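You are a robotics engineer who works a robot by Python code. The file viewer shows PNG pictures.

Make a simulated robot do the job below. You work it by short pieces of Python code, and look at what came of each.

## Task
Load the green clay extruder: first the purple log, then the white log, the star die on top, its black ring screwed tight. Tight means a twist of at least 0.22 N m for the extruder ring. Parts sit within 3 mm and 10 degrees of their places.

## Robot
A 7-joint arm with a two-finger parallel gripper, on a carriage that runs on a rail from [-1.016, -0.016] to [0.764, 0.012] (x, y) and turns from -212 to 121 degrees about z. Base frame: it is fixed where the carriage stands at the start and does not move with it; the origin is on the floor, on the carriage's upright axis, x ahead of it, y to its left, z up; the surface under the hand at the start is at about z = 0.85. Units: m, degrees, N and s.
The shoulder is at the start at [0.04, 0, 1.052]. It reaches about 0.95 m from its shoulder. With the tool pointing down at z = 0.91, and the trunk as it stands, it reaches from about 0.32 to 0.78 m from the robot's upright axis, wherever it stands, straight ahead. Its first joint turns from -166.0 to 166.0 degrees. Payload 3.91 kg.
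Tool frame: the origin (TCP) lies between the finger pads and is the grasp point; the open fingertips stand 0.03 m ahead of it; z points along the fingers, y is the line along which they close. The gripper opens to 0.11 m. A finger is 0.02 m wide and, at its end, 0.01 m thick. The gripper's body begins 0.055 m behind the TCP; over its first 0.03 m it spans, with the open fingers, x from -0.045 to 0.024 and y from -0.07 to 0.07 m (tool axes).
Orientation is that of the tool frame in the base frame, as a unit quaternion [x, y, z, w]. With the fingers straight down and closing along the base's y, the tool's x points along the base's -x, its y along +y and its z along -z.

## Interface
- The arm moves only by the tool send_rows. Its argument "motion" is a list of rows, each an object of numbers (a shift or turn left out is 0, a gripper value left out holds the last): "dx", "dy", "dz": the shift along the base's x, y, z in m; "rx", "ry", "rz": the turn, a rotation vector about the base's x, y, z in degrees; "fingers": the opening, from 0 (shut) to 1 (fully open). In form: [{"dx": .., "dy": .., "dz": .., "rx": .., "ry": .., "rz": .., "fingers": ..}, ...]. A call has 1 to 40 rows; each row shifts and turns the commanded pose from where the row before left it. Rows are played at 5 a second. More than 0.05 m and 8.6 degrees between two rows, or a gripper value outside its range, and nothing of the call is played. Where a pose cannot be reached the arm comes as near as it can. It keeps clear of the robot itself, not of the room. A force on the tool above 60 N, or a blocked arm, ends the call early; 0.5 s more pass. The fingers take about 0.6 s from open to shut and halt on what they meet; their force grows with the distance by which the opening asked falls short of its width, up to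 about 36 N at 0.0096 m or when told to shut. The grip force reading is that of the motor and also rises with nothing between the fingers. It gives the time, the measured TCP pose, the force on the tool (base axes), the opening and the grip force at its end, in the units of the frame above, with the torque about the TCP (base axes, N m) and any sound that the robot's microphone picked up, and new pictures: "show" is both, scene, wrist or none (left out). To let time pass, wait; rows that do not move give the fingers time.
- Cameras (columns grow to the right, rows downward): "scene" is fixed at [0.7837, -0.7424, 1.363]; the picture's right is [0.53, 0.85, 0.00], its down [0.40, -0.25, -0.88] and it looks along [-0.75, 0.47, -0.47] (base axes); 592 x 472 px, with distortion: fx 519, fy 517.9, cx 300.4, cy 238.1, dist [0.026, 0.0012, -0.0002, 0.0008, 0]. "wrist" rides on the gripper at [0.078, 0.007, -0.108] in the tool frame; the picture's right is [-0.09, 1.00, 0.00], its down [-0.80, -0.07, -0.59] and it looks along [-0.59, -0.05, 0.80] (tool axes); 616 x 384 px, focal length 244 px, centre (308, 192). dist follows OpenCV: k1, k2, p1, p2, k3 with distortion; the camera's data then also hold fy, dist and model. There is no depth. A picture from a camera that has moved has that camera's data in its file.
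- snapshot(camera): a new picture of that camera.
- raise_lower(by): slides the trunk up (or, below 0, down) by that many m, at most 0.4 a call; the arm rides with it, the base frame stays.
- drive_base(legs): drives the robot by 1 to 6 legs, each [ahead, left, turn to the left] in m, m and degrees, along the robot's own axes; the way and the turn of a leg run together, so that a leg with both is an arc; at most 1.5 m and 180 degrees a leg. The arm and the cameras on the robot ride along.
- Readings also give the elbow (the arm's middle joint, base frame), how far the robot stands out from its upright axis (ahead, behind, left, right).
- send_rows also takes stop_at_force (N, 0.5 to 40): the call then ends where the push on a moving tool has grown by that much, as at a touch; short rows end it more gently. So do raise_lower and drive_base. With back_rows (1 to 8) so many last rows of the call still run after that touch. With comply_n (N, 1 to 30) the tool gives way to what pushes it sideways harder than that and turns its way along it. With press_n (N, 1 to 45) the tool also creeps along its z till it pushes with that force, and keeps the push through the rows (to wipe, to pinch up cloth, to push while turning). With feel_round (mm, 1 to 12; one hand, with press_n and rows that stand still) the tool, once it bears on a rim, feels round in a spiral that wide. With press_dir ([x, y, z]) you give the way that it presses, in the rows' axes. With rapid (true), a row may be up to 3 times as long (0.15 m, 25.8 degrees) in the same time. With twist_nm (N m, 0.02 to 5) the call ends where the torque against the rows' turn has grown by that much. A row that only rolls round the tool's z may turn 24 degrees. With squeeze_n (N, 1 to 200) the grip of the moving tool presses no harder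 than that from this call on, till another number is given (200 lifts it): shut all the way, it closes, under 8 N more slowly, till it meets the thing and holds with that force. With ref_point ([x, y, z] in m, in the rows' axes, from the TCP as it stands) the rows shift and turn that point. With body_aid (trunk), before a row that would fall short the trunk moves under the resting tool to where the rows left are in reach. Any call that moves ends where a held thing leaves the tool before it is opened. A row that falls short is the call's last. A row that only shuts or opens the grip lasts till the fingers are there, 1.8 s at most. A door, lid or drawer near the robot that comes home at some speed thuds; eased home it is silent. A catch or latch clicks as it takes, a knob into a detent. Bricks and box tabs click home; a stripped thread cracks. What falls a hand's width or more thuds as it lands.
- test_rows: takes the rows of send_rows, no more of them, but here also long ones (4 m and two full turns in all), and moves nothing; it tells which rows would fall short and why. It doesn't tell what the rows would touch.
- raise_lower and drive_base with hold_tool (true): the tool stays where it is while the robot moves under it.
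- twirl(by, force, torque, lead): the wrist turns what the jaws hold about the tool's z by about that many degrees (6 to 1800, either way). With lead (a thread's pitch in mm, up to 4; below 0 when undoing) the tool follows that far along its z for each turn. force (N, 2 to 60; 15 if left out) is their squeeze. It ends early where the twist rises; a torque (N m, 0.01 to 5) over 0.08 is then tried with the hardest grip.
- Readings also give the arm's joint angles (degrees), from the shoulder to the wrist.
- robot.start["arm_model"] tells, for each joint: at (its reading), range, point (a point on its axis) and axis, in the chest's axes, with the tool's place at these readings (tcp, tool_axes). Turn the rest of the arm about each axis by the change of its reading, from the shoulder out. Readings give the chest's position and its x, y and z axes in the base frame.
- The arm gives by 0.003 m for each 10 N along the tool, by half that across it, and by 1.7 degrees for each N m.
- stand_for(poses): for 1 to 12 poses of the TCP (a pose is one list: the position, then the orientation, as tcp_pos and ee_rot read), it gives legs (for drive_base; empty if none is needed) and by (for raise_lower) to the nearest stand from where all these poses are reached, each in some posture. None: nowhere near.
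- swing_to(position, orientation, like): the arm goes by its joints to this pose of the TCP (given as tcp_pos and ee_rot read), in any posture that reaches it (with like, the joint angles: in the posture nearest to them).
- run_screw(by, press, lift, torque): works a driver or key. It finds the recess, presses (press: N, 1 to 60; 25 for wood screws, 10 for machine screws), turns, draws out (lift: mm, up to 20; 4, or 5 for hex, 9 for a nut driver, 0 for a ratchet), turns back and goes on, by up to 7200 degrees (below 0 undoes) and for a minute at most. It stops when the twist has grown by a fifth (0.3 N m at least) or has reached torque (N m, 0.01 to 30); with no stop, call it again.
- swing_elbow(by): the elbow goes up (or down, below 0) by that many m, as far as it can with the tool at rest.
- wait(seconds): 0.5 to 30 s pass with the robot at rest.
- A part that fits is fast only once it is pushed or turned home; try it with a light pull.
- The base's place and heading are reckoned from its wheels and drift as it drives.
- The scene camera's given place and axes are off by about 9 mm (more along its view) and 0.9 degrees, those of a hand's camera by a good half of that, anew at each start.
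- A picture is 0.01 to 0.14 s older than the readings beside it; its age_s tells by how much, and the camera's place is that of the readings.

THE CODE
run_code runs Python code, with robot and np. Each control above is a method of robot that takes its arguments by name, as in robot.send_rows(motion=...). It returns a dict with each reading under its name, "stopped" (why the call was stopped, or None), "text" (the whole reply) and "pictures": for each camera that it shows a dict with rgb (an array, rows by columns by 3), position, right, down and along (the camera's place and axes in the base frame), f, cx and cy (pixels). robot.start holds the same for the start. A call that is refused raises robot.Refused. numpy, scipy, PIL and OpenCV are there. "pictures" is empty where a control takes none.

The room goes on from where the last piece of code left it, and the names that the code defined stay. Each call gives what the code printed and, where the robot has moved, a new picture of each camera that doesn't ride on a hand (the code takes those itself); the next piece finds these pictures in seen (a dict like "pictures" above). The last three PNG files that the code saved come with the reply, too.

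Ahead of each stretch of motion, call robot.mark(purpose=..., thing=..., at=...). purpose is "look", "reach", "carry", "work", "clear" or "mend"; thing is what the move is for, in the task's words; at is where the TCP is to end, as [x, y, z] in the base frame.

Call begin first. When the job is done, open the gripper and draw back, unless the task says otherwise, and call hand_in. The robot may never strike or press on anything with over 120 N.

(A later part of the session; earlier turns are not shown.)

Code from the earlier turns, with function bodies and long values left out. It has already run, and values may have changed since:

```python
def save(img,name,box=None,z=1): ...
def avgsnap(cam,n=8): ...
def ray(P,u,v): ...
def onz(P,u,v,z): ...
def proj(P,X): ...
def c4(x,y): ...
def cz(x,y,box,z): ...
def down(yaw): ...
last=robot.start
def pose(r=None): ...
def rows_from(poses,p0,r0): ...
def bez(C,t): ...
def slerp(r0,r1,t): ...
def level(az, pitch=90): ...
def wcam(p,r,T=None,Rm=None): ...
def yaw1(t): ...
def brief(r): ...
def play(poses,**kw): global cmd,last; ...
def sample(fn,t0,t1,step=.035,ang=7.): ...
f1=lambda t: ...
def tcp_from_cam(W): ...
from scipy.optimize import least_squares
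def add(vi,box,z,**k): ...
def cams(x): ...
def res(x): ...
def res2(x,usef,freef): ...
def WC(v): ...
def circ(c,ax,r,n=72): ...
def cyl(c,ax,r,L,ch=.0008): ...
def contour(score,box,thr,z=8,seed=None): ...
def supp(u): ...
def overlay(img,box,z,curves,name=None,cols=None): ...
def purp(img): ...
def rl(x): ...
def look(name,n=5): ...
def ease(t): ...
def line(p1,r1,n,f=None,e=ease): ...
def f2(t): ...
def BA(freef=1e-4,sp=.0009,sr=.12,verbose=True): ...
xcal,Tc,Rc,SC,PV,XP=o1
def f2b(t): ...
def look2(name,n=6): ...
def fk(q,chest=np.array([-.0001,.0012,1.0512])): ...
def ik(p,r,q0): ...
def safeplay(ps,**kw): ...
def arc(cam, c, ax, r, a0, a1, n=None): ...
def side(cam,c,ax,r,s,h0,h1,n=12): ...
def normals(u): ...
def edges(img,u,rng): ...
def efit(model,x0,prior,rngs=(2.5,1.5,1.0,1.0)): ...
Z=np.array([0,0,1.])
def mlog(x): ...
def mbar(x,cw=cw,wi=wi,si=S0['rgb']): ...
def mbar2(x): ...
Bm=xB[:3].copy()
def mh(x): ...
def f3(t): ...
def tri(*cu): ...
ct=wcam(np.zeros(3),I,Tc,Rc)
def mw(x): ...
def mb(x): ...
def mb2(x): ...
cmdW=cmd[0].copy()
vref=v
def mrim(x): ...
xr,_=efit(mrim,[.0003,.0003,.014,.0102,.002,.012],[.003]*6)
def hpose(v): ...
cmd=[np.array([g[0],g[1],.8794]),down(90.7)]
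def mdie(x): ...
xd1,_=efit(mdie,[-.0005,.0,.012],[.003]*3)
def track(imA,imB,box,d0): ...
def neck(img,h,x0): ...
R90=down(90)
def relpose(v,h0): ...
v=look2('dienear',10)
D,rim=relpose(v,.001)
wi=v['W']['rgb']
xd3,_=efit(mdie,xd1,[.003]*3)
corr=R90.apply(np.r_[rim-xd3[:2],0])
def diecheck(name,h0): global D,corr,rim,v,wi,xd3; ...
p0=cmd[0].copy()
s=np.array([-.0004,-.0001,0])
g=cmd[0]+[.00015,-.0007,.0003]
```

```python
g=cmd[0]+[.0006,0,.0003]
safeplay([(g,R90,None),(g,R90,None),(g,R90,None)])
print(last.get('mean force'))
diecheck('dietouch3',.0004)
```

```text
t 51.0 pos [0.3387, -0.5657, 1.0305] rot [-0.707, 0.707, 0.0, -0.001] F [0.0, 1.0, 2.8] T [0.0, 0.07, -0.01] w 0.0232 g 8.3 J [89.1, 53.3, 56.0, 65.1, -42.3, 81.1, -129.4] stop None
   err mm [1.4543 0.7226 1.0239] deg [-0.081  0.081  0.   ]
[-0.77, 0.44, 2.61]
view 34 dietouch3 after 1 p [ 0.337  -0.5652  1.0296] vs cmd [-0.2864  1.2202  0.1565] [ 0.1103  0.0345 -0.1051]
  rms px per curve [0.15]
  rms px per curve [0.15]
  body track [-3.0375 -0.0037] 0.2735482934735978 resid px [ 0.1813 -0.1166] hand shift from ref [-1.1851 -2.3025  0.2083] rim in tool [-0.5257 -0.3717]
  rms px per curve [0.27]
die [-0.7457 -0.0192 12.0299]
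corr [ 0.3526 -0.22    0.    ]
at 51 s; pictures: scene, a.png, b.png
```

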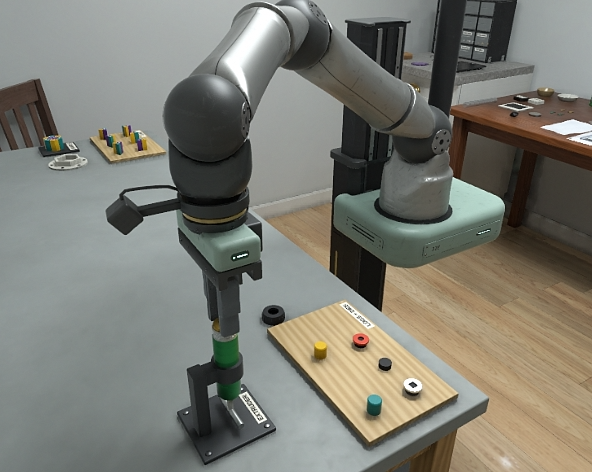

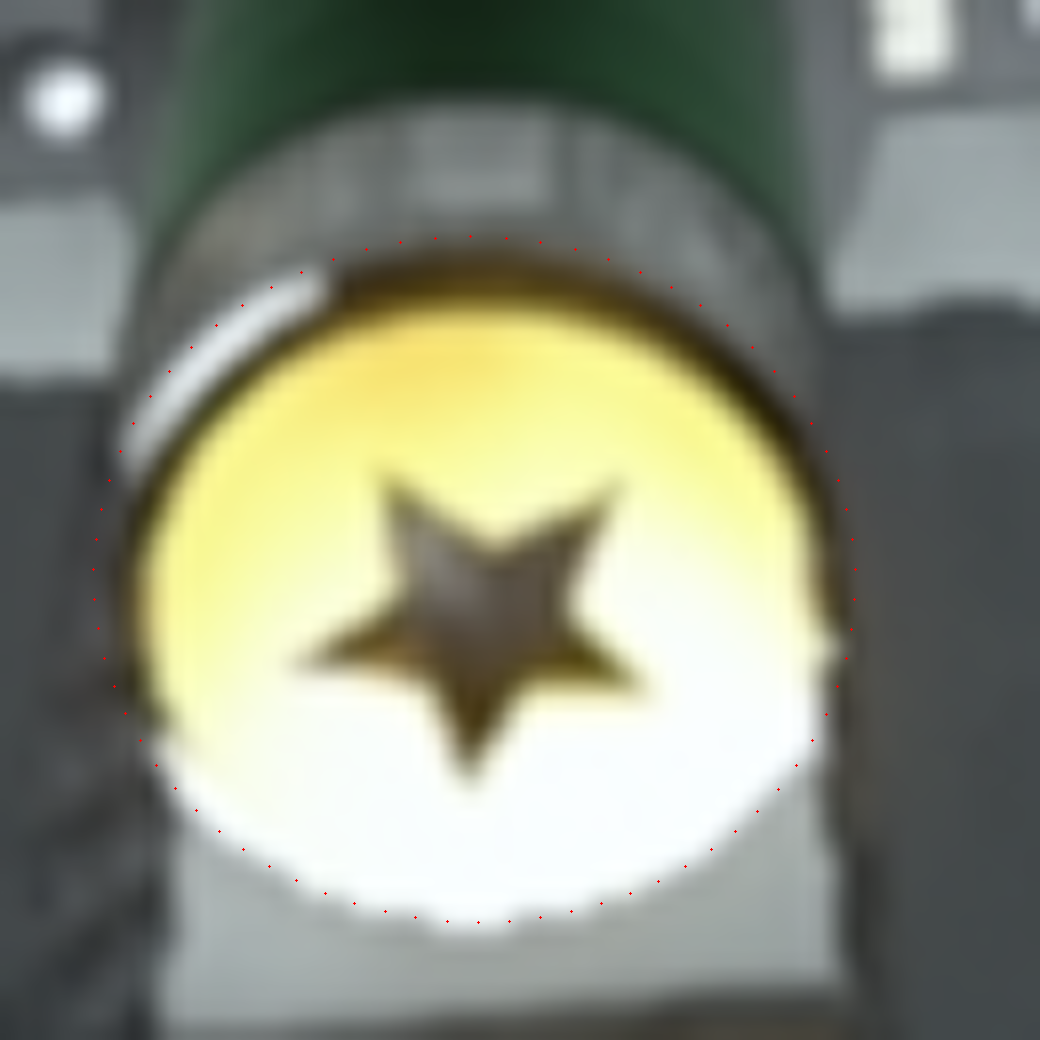

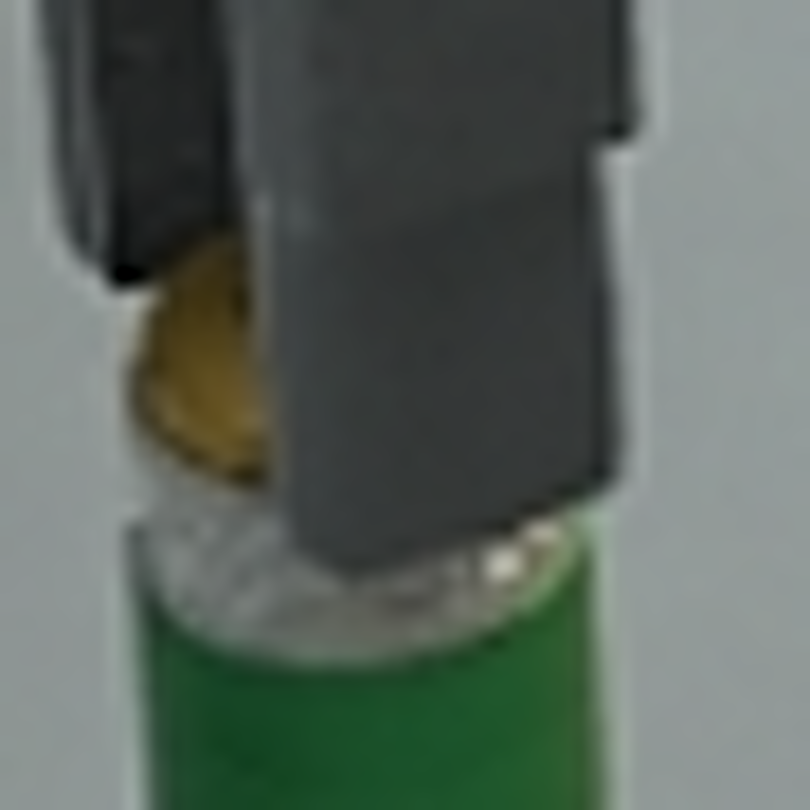

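```python
robot.mark(purpose='clear',thing='star die',at=cmd[0].tolist())
play([(cmd[0],R90,.25),(cmd[0]+[0,0,.0005],R90,.33)])
print(last['text'])
v=look2('dierel',10)
save(v['W']['rgb'],'a.png',(275,115,340,180),16)
save(v['S']['rgb'],'b.png',(205,305,250,350),18)
```

```text
t 52.0 pos [0.3374, -0.5649, 1.0277] rot [-0.706, 0.708, 0.0, 0.001] F [0.1, 0.3, 0.7] T [0.0, -0.02, -0.04] w 0.0357 g 0.0 J [89.1, 53.4, 55.9, 65.1, -42.3, 81.1, -129.4] stop None
   err mm [ 0.1543  1.5226 -2.2761] deg [ 0.081  -0.081  -0.1621]
t: 52.0
tcp_pos: [0.3374, -0.5649, 1.0277]
ee_rot: [-0.706, 0.708, 0.0, 0.001]
wrist_force: [0.1, 0.3, 0.7]
ft_torque: [0.0, -0.02, -0.04]
gripper_width: 0.0357
grasp_force: 0.0
joint angles: [89.1, 53.4, 55.9, 65.1, -42.3, 81.1, -129.4]
elbow: [0.0773, -0.3166, 1.2624]
joints allow a turn about the tool's z of: [330.0, -50.0]
trunk travel left (down, up): [-0.498, 0.092]
robot x, y, heading: [-0.0, -0.0018, -0.2]
stands out: [0.976, 1.228, 0.223, 0.669]
chest position: [-0.0003, 0.0002, 1.0526]
chest axes: [[1.0, 0.0, 0.0], [0.0, 1.0, 0.0], [0.0, 0.0, 1.0]]
view 35 dierel after 1 p [ 0.3373 -0.5662  1.0275] vs cmd [ 0.0119  0.2296 -2.4594] [ 0.1712  0.0207 -0.1584]
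at 52 s; pictures: scene, a.png, b.png
```

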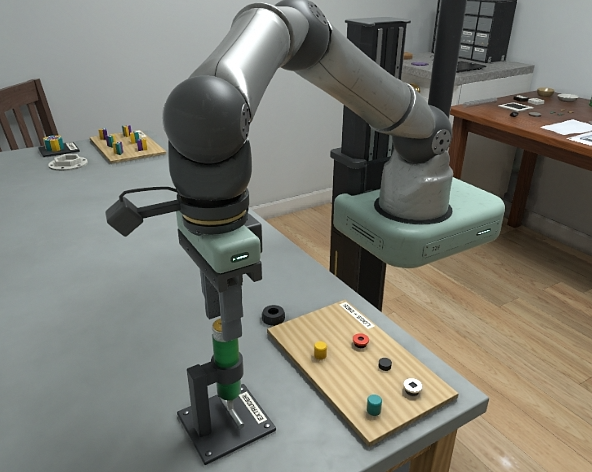

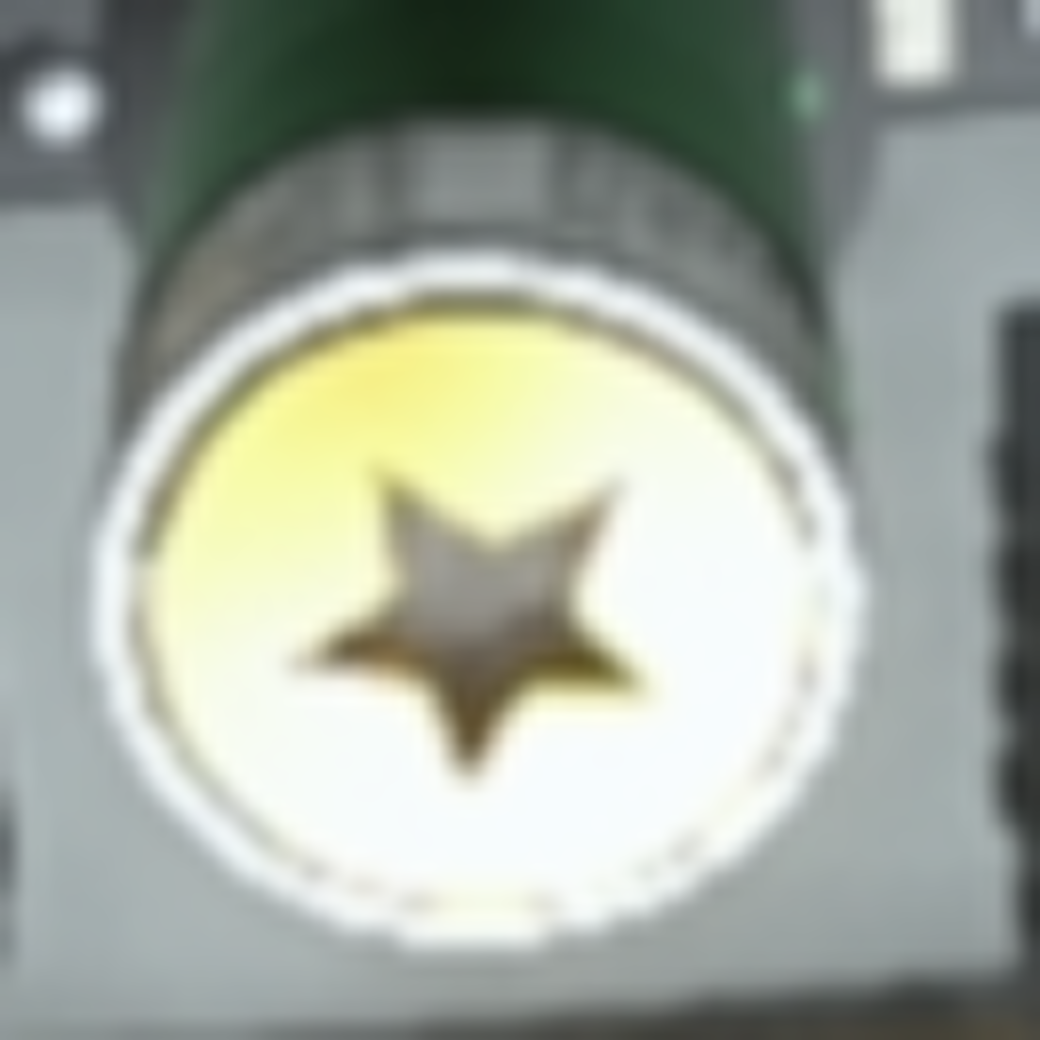

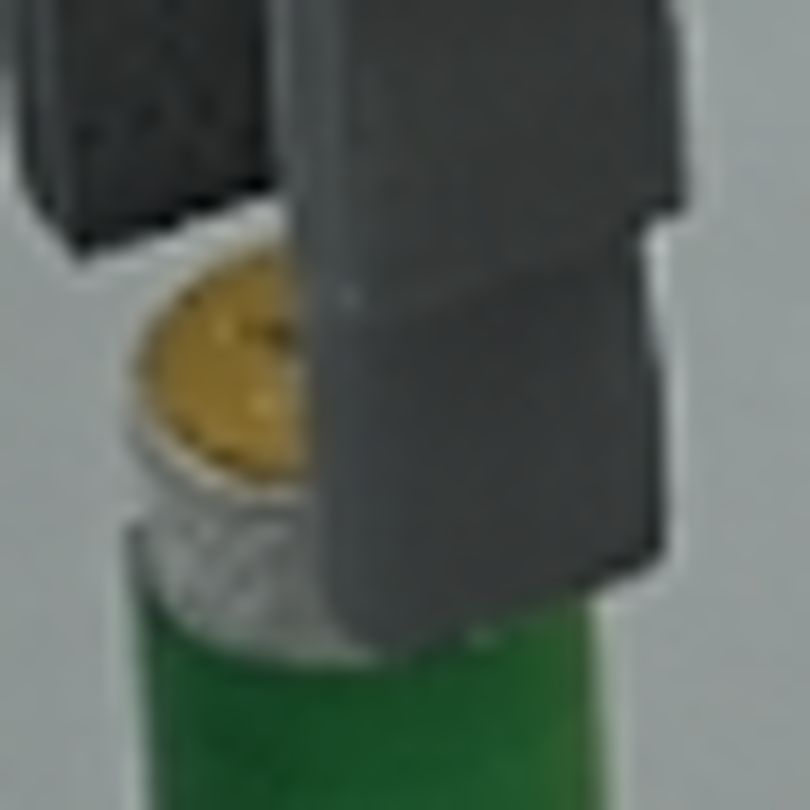

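```python
vdie=v
Rg0=XP['ring'].copy()
p0=cmd[0]
pw=np.array([Rg0[0],Rg0[1],.908])
C7=[p0,p0+[0,0,.06],[.2,-.44,1.08],pw+[0,0,.07],pw]
n=16
ps=[(bez(C7,ease(t)),down(90-72*ease(np.clip((t-.1)/.85,0,1))),.33+.15*min(1,2*t)) for t in np.arange(1,n+1)/n]
for p,_,_ in ps[:9]: print(p-[0,0,.03]-Bm)
robot.mark(purpose='reach',thing='black ring',at=[Rg0[0],Rg0[1],.882])
safeplay(ps+[ps[-1]])
v=look2('prering',10)
cw=wcam(hpose(v),cmd[1],Tc,Rc)
overlay(v['W']['rgb'],(250,75,370,185),9,[proj(cw,circ(Rg0,Z,.018))],'a.png')
overlay(v['S']['rgb'],(205,280,305,350),12,[proj(SC,circ(Rg0,Z,.018))],'b.png');
```

```text
[-0.0005 -0.0032  0.0037]
[-0.0019 -0.002   0.0106]
[-0.0067  0.0025  0.0196]
[-0.0168  0.0119  0.0281]
[-0.033   0.0269  0.0335]
[-0.0539  0.0466  0.0337]
[-0.0774  0.0688  0.0273]
[-0.1004  0.0908  0.0142]
[-0.1203  0.1101 -0.0046]
t 55.7 pos [0.1812, -0.4159, 0.9094] rot [-0.156, 0.988, -0.002, 0.002] F [0.0, -0.4, -0.2] T [0.01, 0.0, 0.01] w 0.0525 g 0.0 J [106.0, 31.7, 42.2, 118.5, -32.0, 41.3, -61.3] stop None
   err mm [-0.8941  1.2358  1.4   ] deg [-0.1905 -0.2622 -0.0547]
view 36 prering after 1 p [ 0.1814 -0.416   0.9091] vs cmd [-0.731   1.1238  1.0881] [-0.1057 -0.3277  0.0343]
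at 56 s; pictures: scene, a.png, b.png
```

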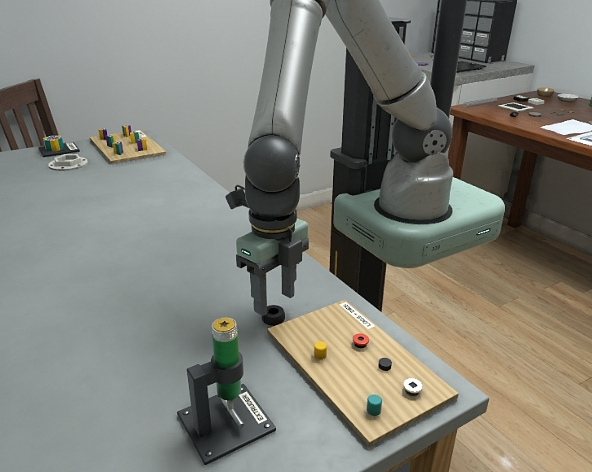

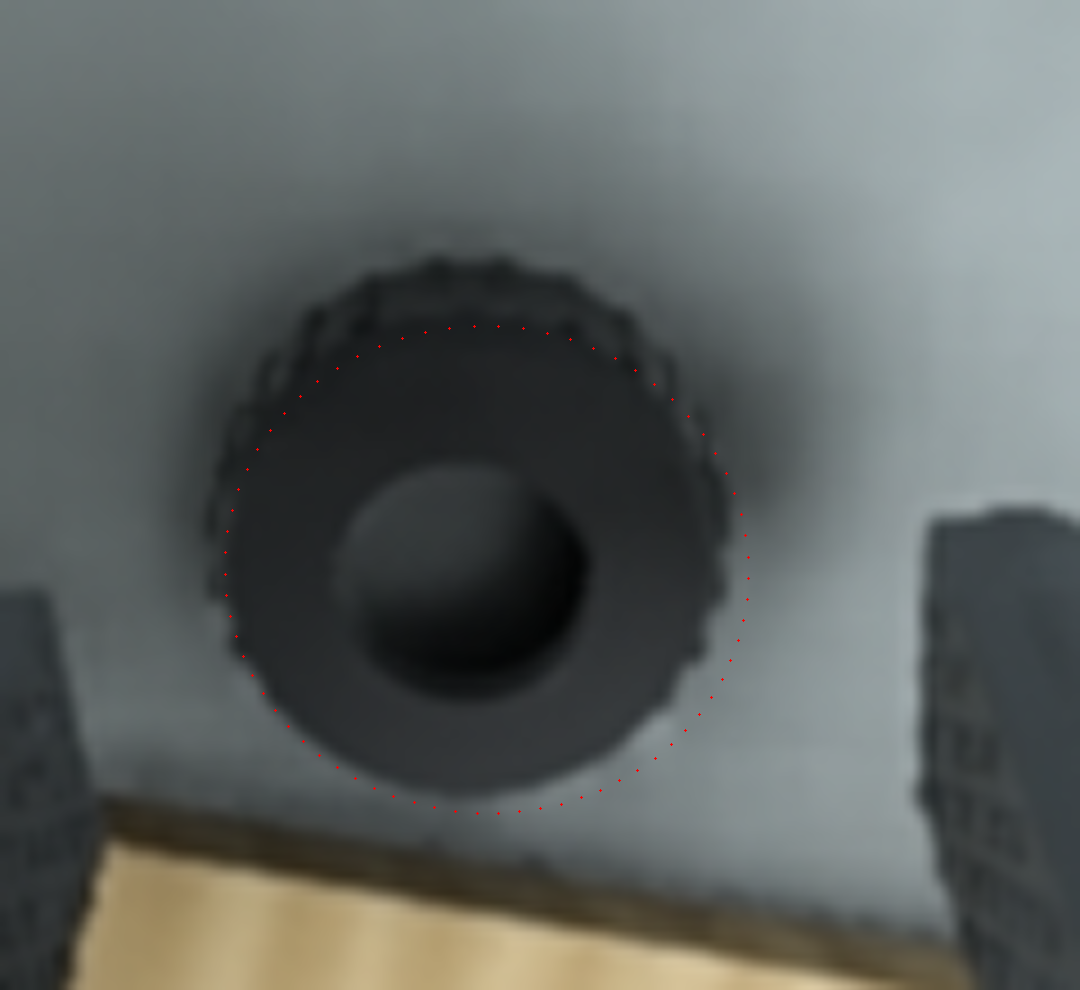

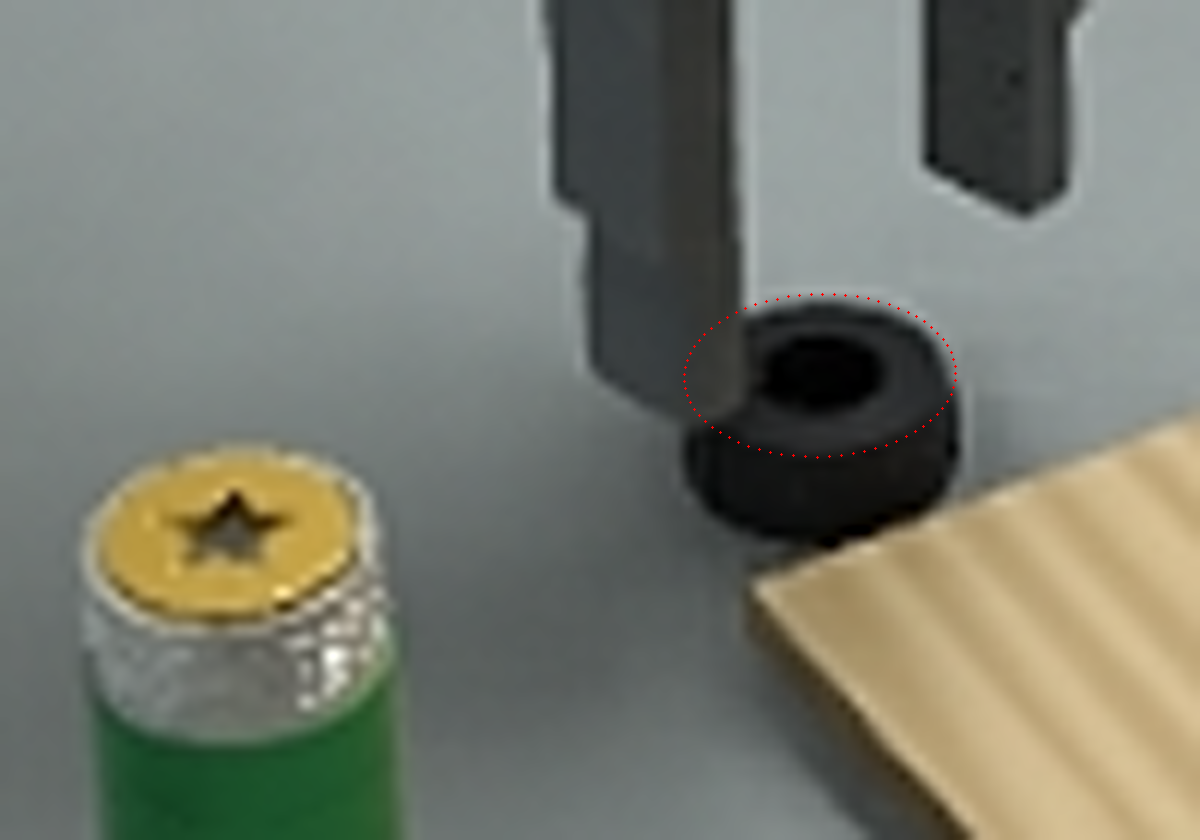

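```python
wi=v['W']['rgb']
Rc0=onz(cw,*cz(463,578,(250,75),9),.865);print(Rc0,tri((cw,cz(463,578,(250,75),9)),(SC,cz(820,371,(205,280),12))))
p0=cmd[0].copy();g=p0+(Rc0-hpose(v));g[2]=.882;print(g)
safeplay([(bez([p0,[g[0],g[1],.9],g],ease(t)),cmd[1],.44) for t in np.arange(1,5)/4]+[(g,cmd[1],.44)]*2)
v=look2('atring',10);wi=v['W']['rgb'];zt=hpose(v)[2]-.8503
print(zt)
overlay(wi,(260,105,350,195),12,[proj(ct,circ([0,0,zt-.015],Z,.0087)),proj(ct,circ([0,0,zt-.015],Z,.0167)),proj(ct,circ([0,0,zt],Z,.0175))],'a.png')
save(v['S']['rgb'],'b.png',(245,285,305,340),16)
```

```text
[ 0.1813 -0.419   0.865 ] [ 0.182  -0.4181  0.8642]
[ 0.1818 -0.4197  0.882 ]
t 57.0 pos [0.1802, -0.4194, 0.8829] rot [-0.156, 0.988, -0.002, 0.002] F [0.4, -0.6, -0.4] T [-0.02, 0.0, 0.01] w 0.05 g 0.0 J [103.6, 34.7, 39.1, 118.3, -34.8, 38.6, -59.4] stop None
   err mm [-1.6382  0.3377  0.9   ] deg [-0.1905 -0.2622 -0.0547]
view 37 atring after 1 p [ 0.1815 -0.4191  0.8835] vs cmd [-0.3193  0.657   1.5325] [-0.0782 -0.3546  0.0186]
0.03251082260886473
at 57 s; pictures: scene, a.png, b.png
```

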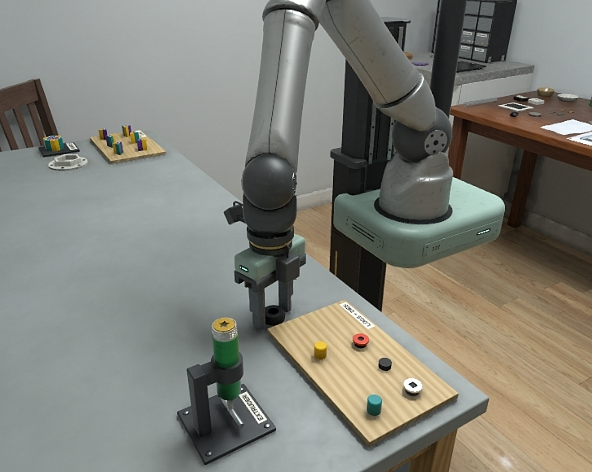

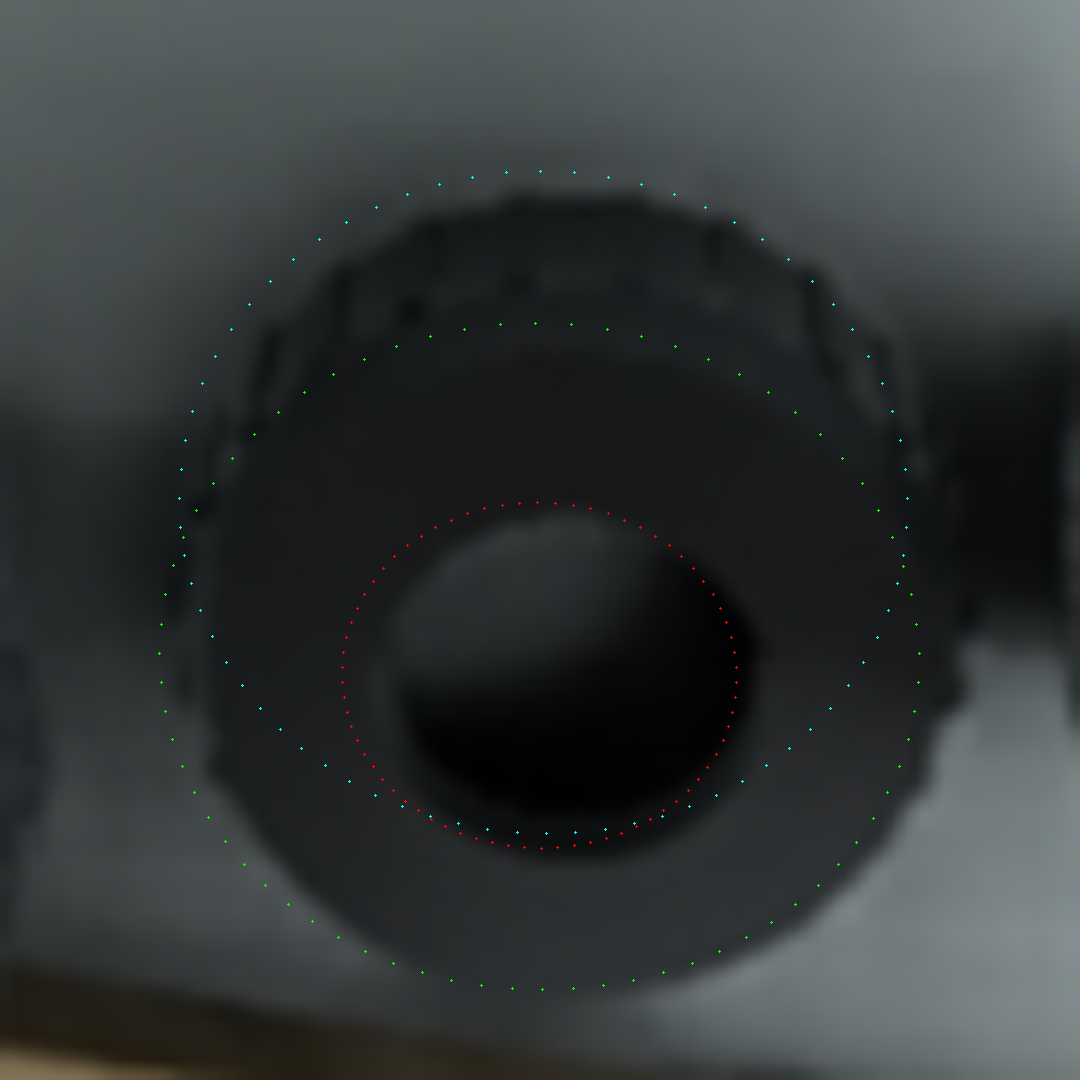

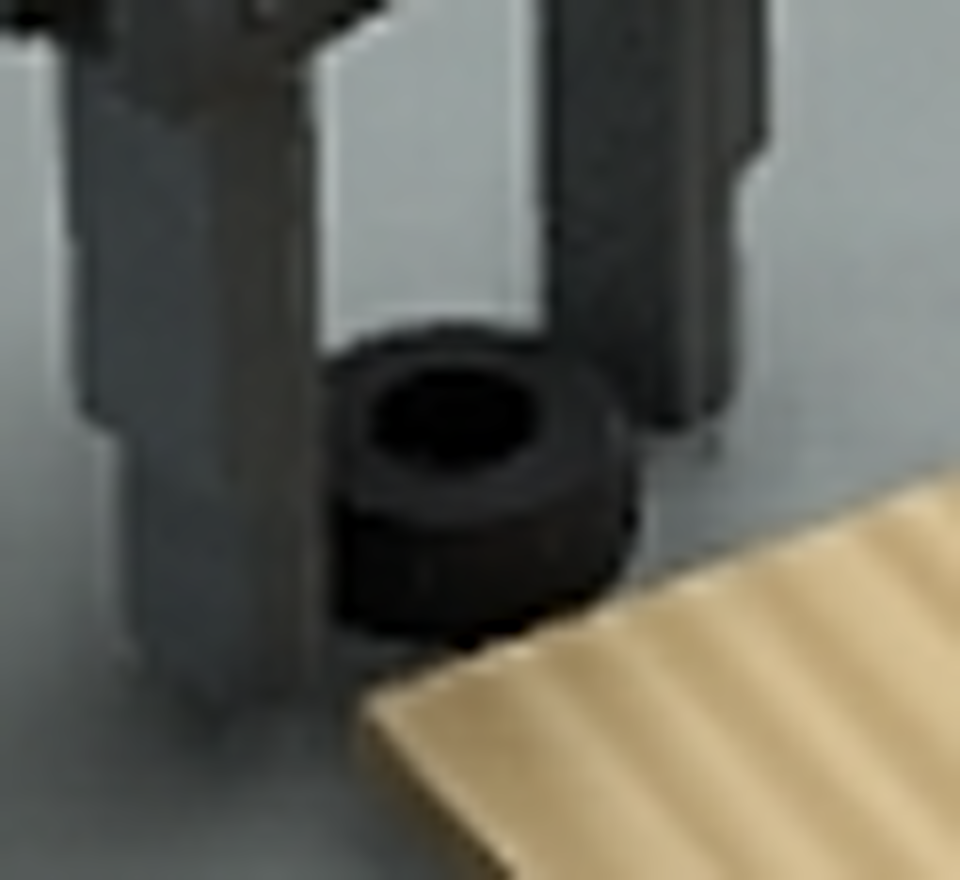

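```python
g2=cmd[0]+cmd[1].apply([-.0007,.0009,0])
play([(g2,cmd[1],.38),(g2,cmd[1],0.0)],squeeze_n=20)
v=look2('gripring',10);zt=hpose(v)[2]-.8503;print(zt)
def bright(img,k=2.2): return np.clip(img.astype(float)*k,0,255).astype(np.uint8)
overlay(bright(v['W']['rgb']),(260,105,350,195),10,[proj(ct,circ([0,0,zt-.0145],Z,.0085)),proj(ct,circ([0,0,zt-.0145],Z,.0162))],'c.png')
assert .031<last['gripper_width']<.037
p0=cmd[0]
axisxy=np.array([.3375,-.5648])
pw=np.r_[axisxy,1.0297+(zt-.029)+.010]
C8=[p0,p0+[0,0,.11],[.22,-.45,1.10],pw+[0,0,.055],pw]
n=17
ps=[(bez(C8,ease(t)),down(18+72*ease(np.clip((t-.15)/.75,0,1))),None) for t in np.arange(1,n+1)/n]
for p,_,_ in ps[7:]: print(p-[0,0,zt]-Bm)
robot.mark(purpose='carry',thing='black ring',at=[axisxy[0],axisxy[1],1.026])
safeplay(ps+[ps[-1]]*2)
v=look2('ringover',10)
save(bright(v['W']['rgb'],1.3),'a.png',(255,90,365,195),10)
save(v['S']['rgb'],'b.png',(195,285,260,350),14)
```

```text
t 58.0 pos [0.1816, -0.4194, 0.8835] rot [-0.156, 0.988, -0.002, 0.002] F [-0.2, 0.8, -0.2] T [0.01, 0.03, 0.01] w 0.0351 g 17.1 J [103.4, 34.6, 39.1, 118.5, -34.8, 38.4, -59.2] stop None
   err mm [-0.6258 -0.7346  1.5   ] deg [-0.1905 -0.2622 -0.0547]
view 38 gripring after 1 p [ 0.1825 -0.4194  0.8818] vs cmd [ 0.3045 -0.7586 -0.1907] [-0.015 -0.247 -0.029]
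0.03213644045205466
[-0.1028  0.0964  0.0152]
[-0.0823  0.0772  0.0316]
[-0.061   0.0569  0.0414]
[-0.0409  0.0377  0.0446]
[-0.0241  0.0216  0.0422]
[-0.0119  0.0097  0.0358]
[-0.0045  0.0026  0.0277]
[-0.0012 -0.0007  0.0198]
[-0.0002 -0.0016  0.014 ]
[-0.0002 -0.0017  0.0118]
t 61.9 pos [0.3395, -0.5657, 1.0432] rot [-0.705, 0.709, 0.001, 0.001] F [0.2, -0.5, 0.1] T [0.01, 0.01, 0.04] w 0.0351 g 16.8 J [88.6, 53.0, 56.5, 63.3, -42.0, 83.0, -129.6] stop None
   err mm [ 2.     -0.9     0.3636] deg [ 0.1621 -0.     -0.3242]
view 39 ringover after 1 p [ 0.3397 -0.566   1.0418] vs cmd [ 2.1545 -1.2081 -1.0031] [ 0.3299  0.0111 -0.2897]
at 62 s; pictures: scene, c.png, a.png, b.png
```

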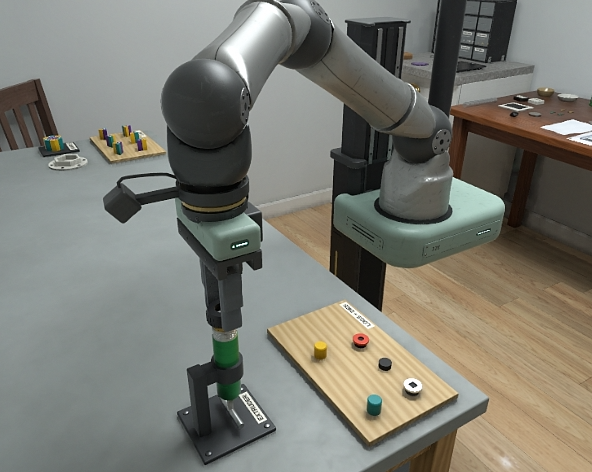

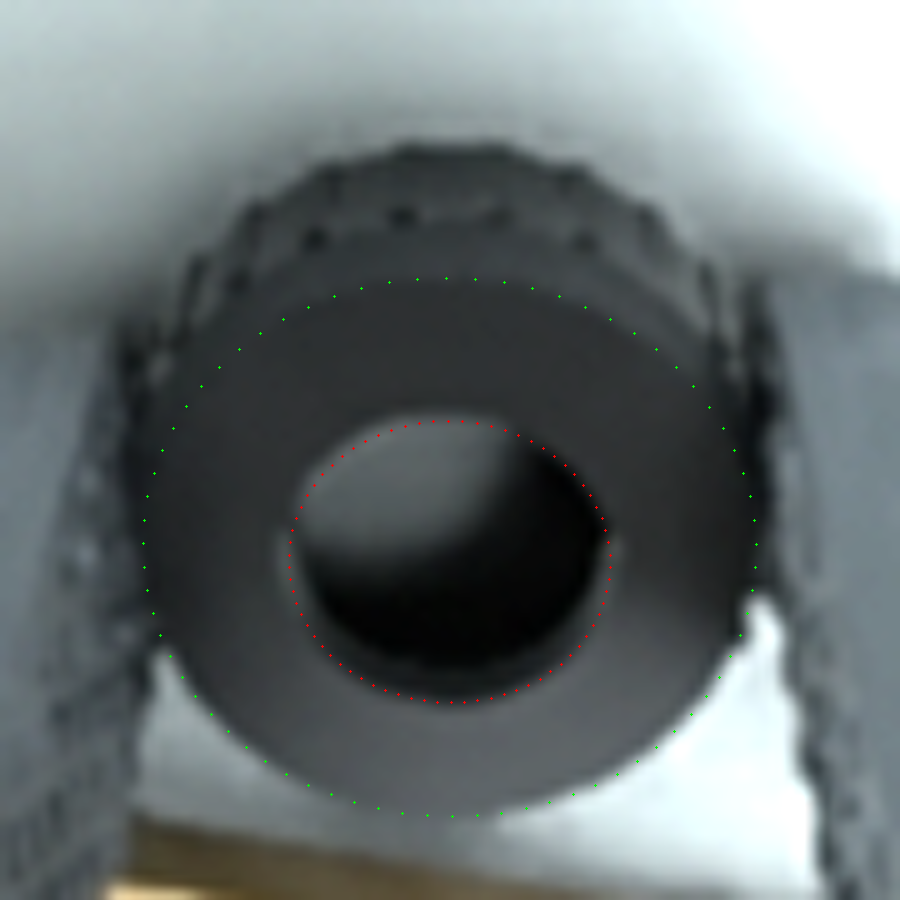

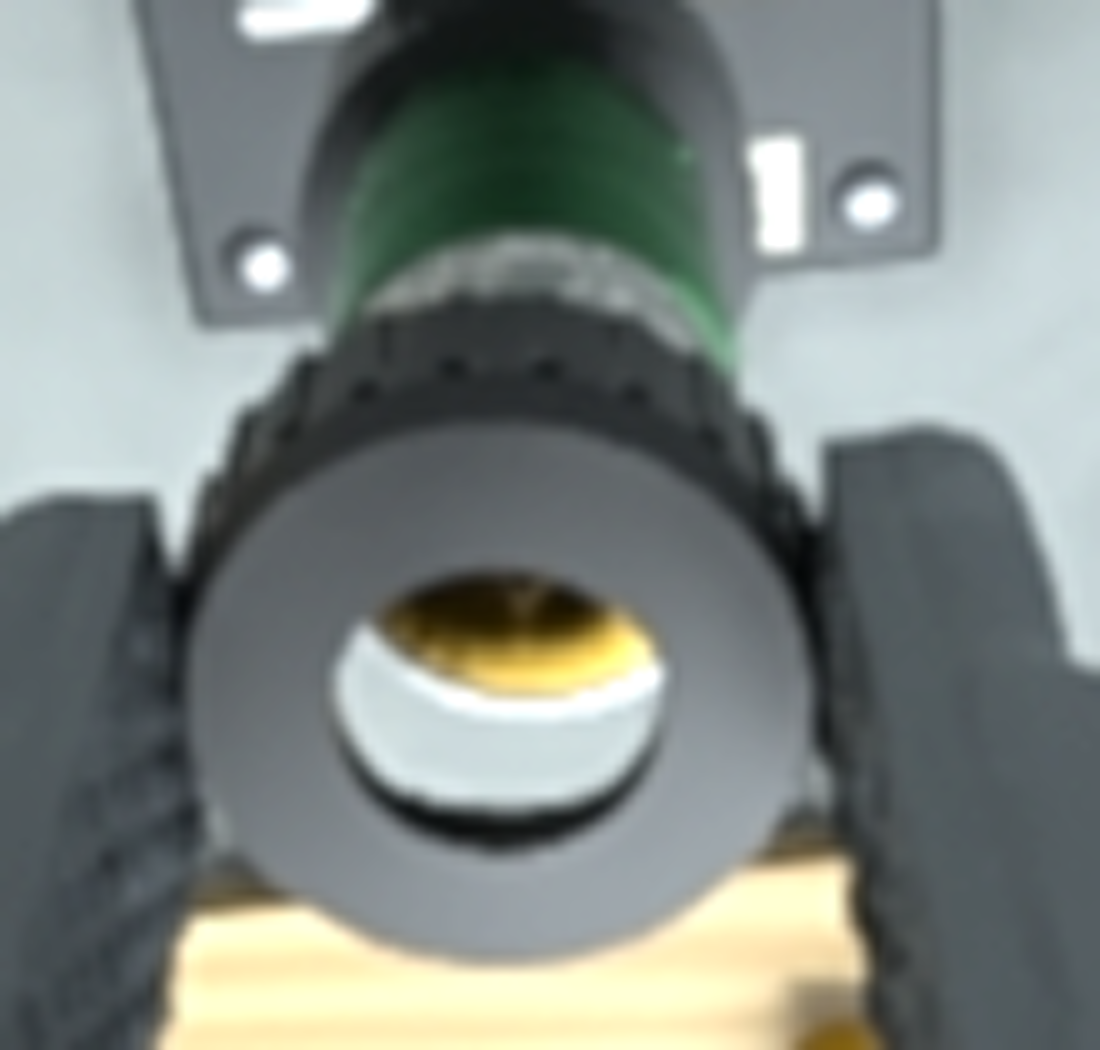

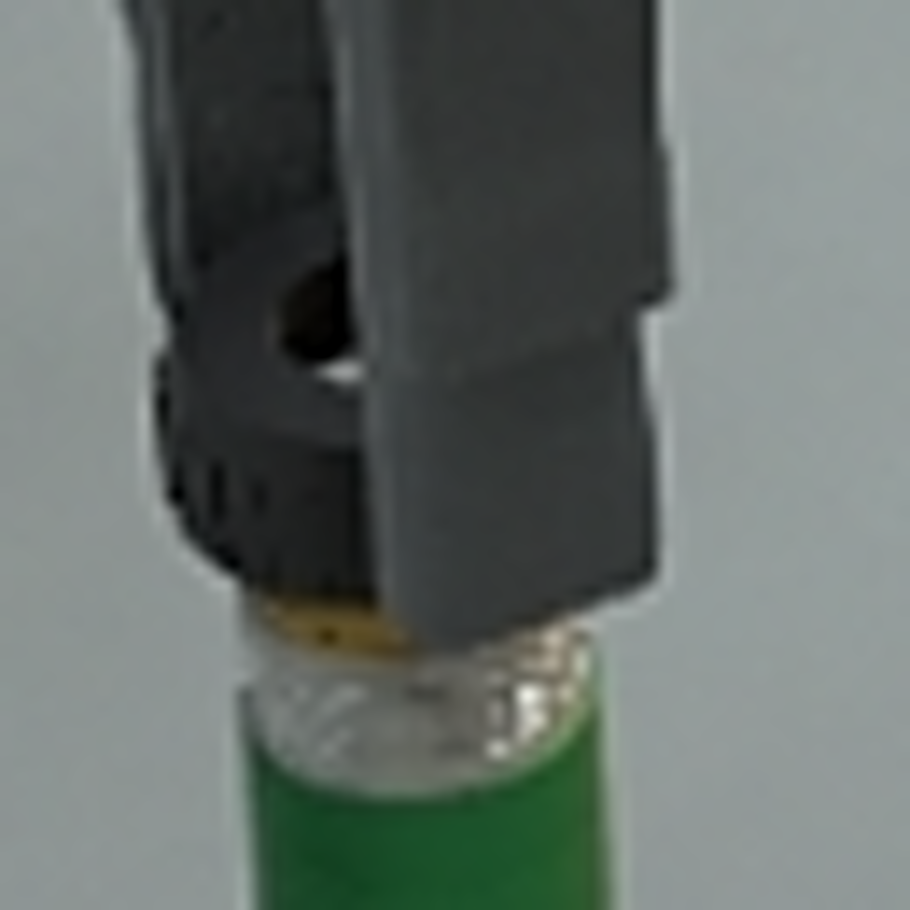

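```python
zt=.0322
def ringcheck(name=None,x0=None):
    global v,wi,D,rim,corr,xrg
    if name: v=look2(name,10)
    wi=v['W']['rgb']
    mr=lambda x:[(wi,proj(ct,arc(ct,np.array([x[0],x[1],zt-.0143]),-Z,x[2],-70,70))),(wi,proj(ct,arc(ct,np.array([x[0],x[1],zt-.0143]),-Z,x[2],145,220)))]
    xrg,_=efit(mr,[0,0,.0162],[.003]*3);print('ring in tool',xrg*1e3)
    body=cmdW+R90.apply([0,-.065,-.085]);ub=proj(SC,body)[0]
    D0=(v['p']+v['rd'])/2-(vref['p']+vref['rd'])/2
    db,e=track(vref['S']['rgb'],v['S']['rgb'],(225,250,270,292),proj(SC,body+D0)[0]-ub)
    h=D0[2];n=xr[:2]-R90.inv().apply(D0)[:2] if x0 is None else np.array(x0,float)
    for it in range(3):
        m=lambda x:[(wi,proj(ct,arc(ct,np.array([x[0],x[1],.029+h]),-Z,xr[2],152,208,20))),
             (wi,proj(ct,side(ct,np.array([x[0],x[1],.029+h]),-Z,.0139,1,-.04,-.03))),(wi,proj(ct,side(ct,np.array([x[0],x[1],.029+h]),-Z,.0139,-1,-.04,-.03)))]+\
             ([(wi,proj(ct,arc(ct,np.array([x[0],x[1],.029+xr[5]+h]),-Z,xr[2],-35,35,20)))] if h>.009 else [])
        n=efit(m,n,[.003,.003],rngs=(1.5,1,1))[0];k=(Tc[:2]-n+[.007,0])/(.029+h-Tc[2])
        Df=lambda hh:R90.apply(np.r_[xr[:2]-(n-k*(hh-h)),-hh])
        so=least_squares(lambda q:proj(SC,body+Df(q[0]))[0]-ub-db,[h],x_scale=.001);D=Df(so.x[0]);h=so.x[0];n=xr[:2]-R90.inv().apply(D)[:2]
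    rim=n;corr=R90.apply(np.r_[rim-xrg[:2],0])
    print('track',db,so.fun,'D',D*1e3,'readings',D0*1e3,'rim',rim*1e3,'corr',corr*1e3)
    overlay(wi,(260,95,355,190),11,[np.vstack([u for _,u in m(n)+mr(xrg)])],'a.png')
    save(v['S']['rgb'],'b.png',(195,290,255,350),14)
ringcheck()
```

```text
rms px per curve [0.22, 0.12]
ring in tool [-0.0516 -0.0328 16.4816]
  rms px per curve [0.11, 0.0, 0.2, 0.23]
  rms px per curve [0.11, 0.0, 0.2, 0.23]
  rms px per curve [0.11, 0.0, 0.2, 0.23]
track [ -3.2417 -10.9117] [ 0.707  -0.4939] D [ 0.4006 -2.2278 12.8901] readings [ 0.6717 -2.607  12.8527] rim [-0.4509  1.214 ] corr [-1.2467  0.3993  0.    ]
at 62 s; pictures: a.png, b.png
```

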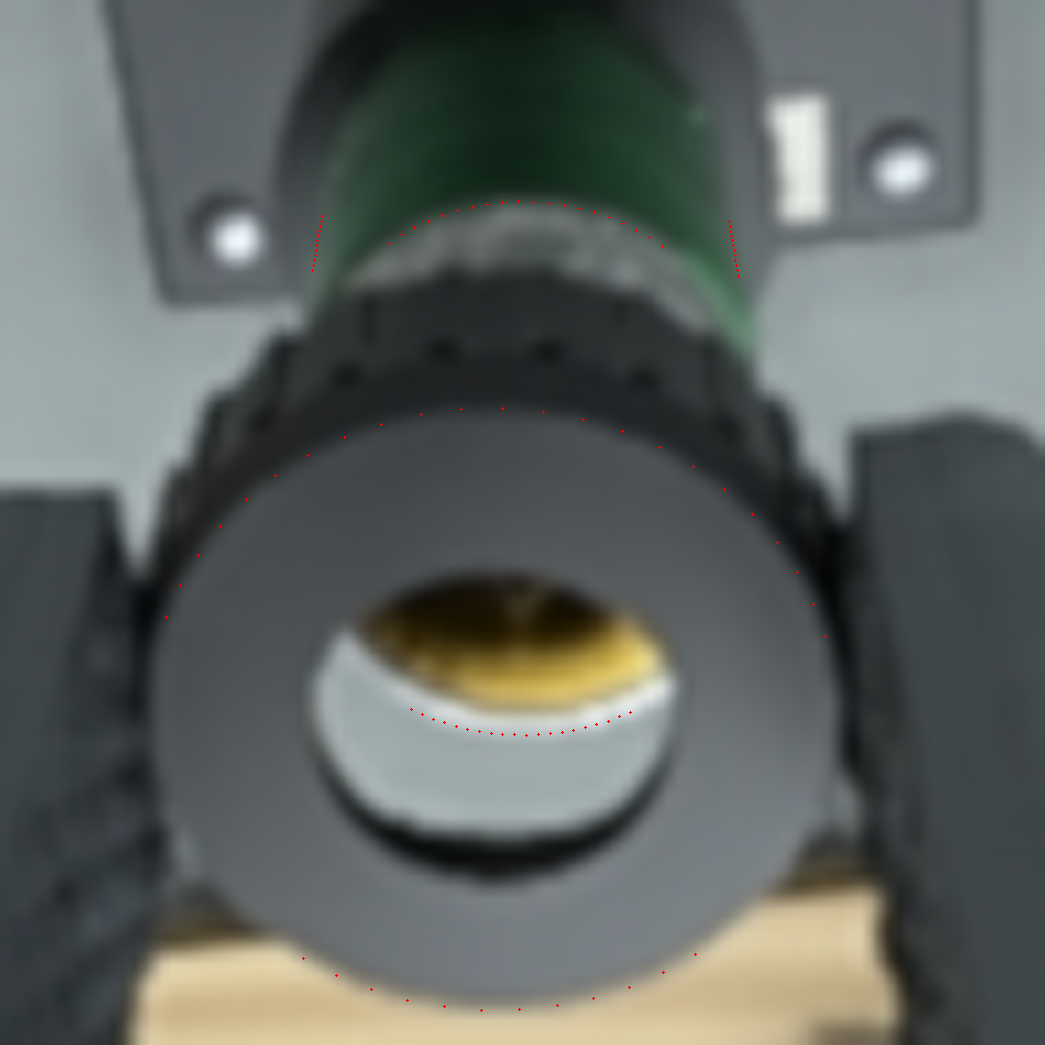

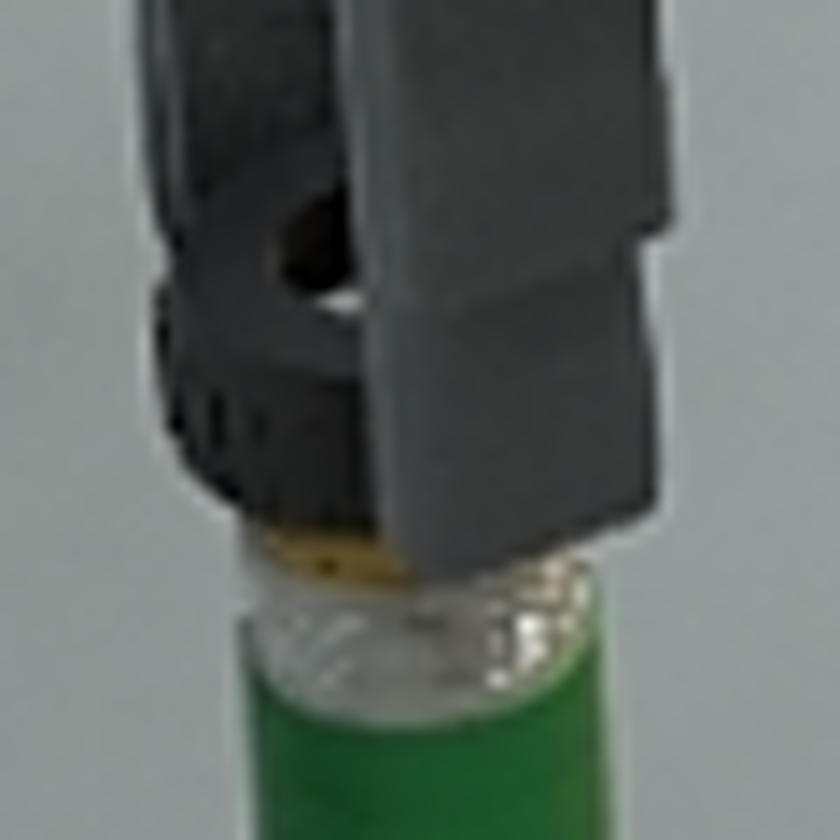

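```python
p0=cmd[0].copy();s=np.array([-.0005,-.0001,0]);g=p0+s+[0,0,-.008]
safeplay([(p0+s+[0,0,-.0035],R90,None),(g+[0,0,.0012],R90,None),(g,R90,None),(g,R90,None),(g,R90,None)])
print(last.get('mean force'))
ringcheck('ringnear',[0,0])
```

```text
t 63.0 pos [0.3384, -0.5657, 1.035] rot [-0.705, 0.709, 0.002, 0.001] F [0.2, 0.3, 0.4] T [-0.01, -0.03, 0.01] w 0.0351 g 16.9 J [89.0, 53.2, 56.2, 64.6, -42.1, 81.9, -129.3] stop None
   err mm [ 1.4    -0.8     0.1636] deg [ 0.2431  0.081  -0.3242]
[0.13, -0.21, -0.49]
view 40 ringnear after 1 p [ 0.3387 -0.5641  1.0333] vs cmd [ 1.6725  0.8308 -1.546 ] [ 0.2992  0.0214 -0.3175]
  rms px per curve [0.23, 0.1]
ring in tool [-0.0343 -0.0329 16.4655]
  rms px per curve [0.28, 0.32, 0.07]
  rms px per curve [0.41, 0.31, 0.08]
  rms px per curve [0.41, 0.32, 0.07]
track [-2.3646 -4.0184] [-1.4894  1.1642] D [-0.1254 -3.6609  4.0756] readings [-0.3692 -1.6376  4.4813] rim [-1.8841  0.688 ] corr [-0.7209  1.8498  0.    ]
at 63 s; pictures: scene, a.png, b.png
```

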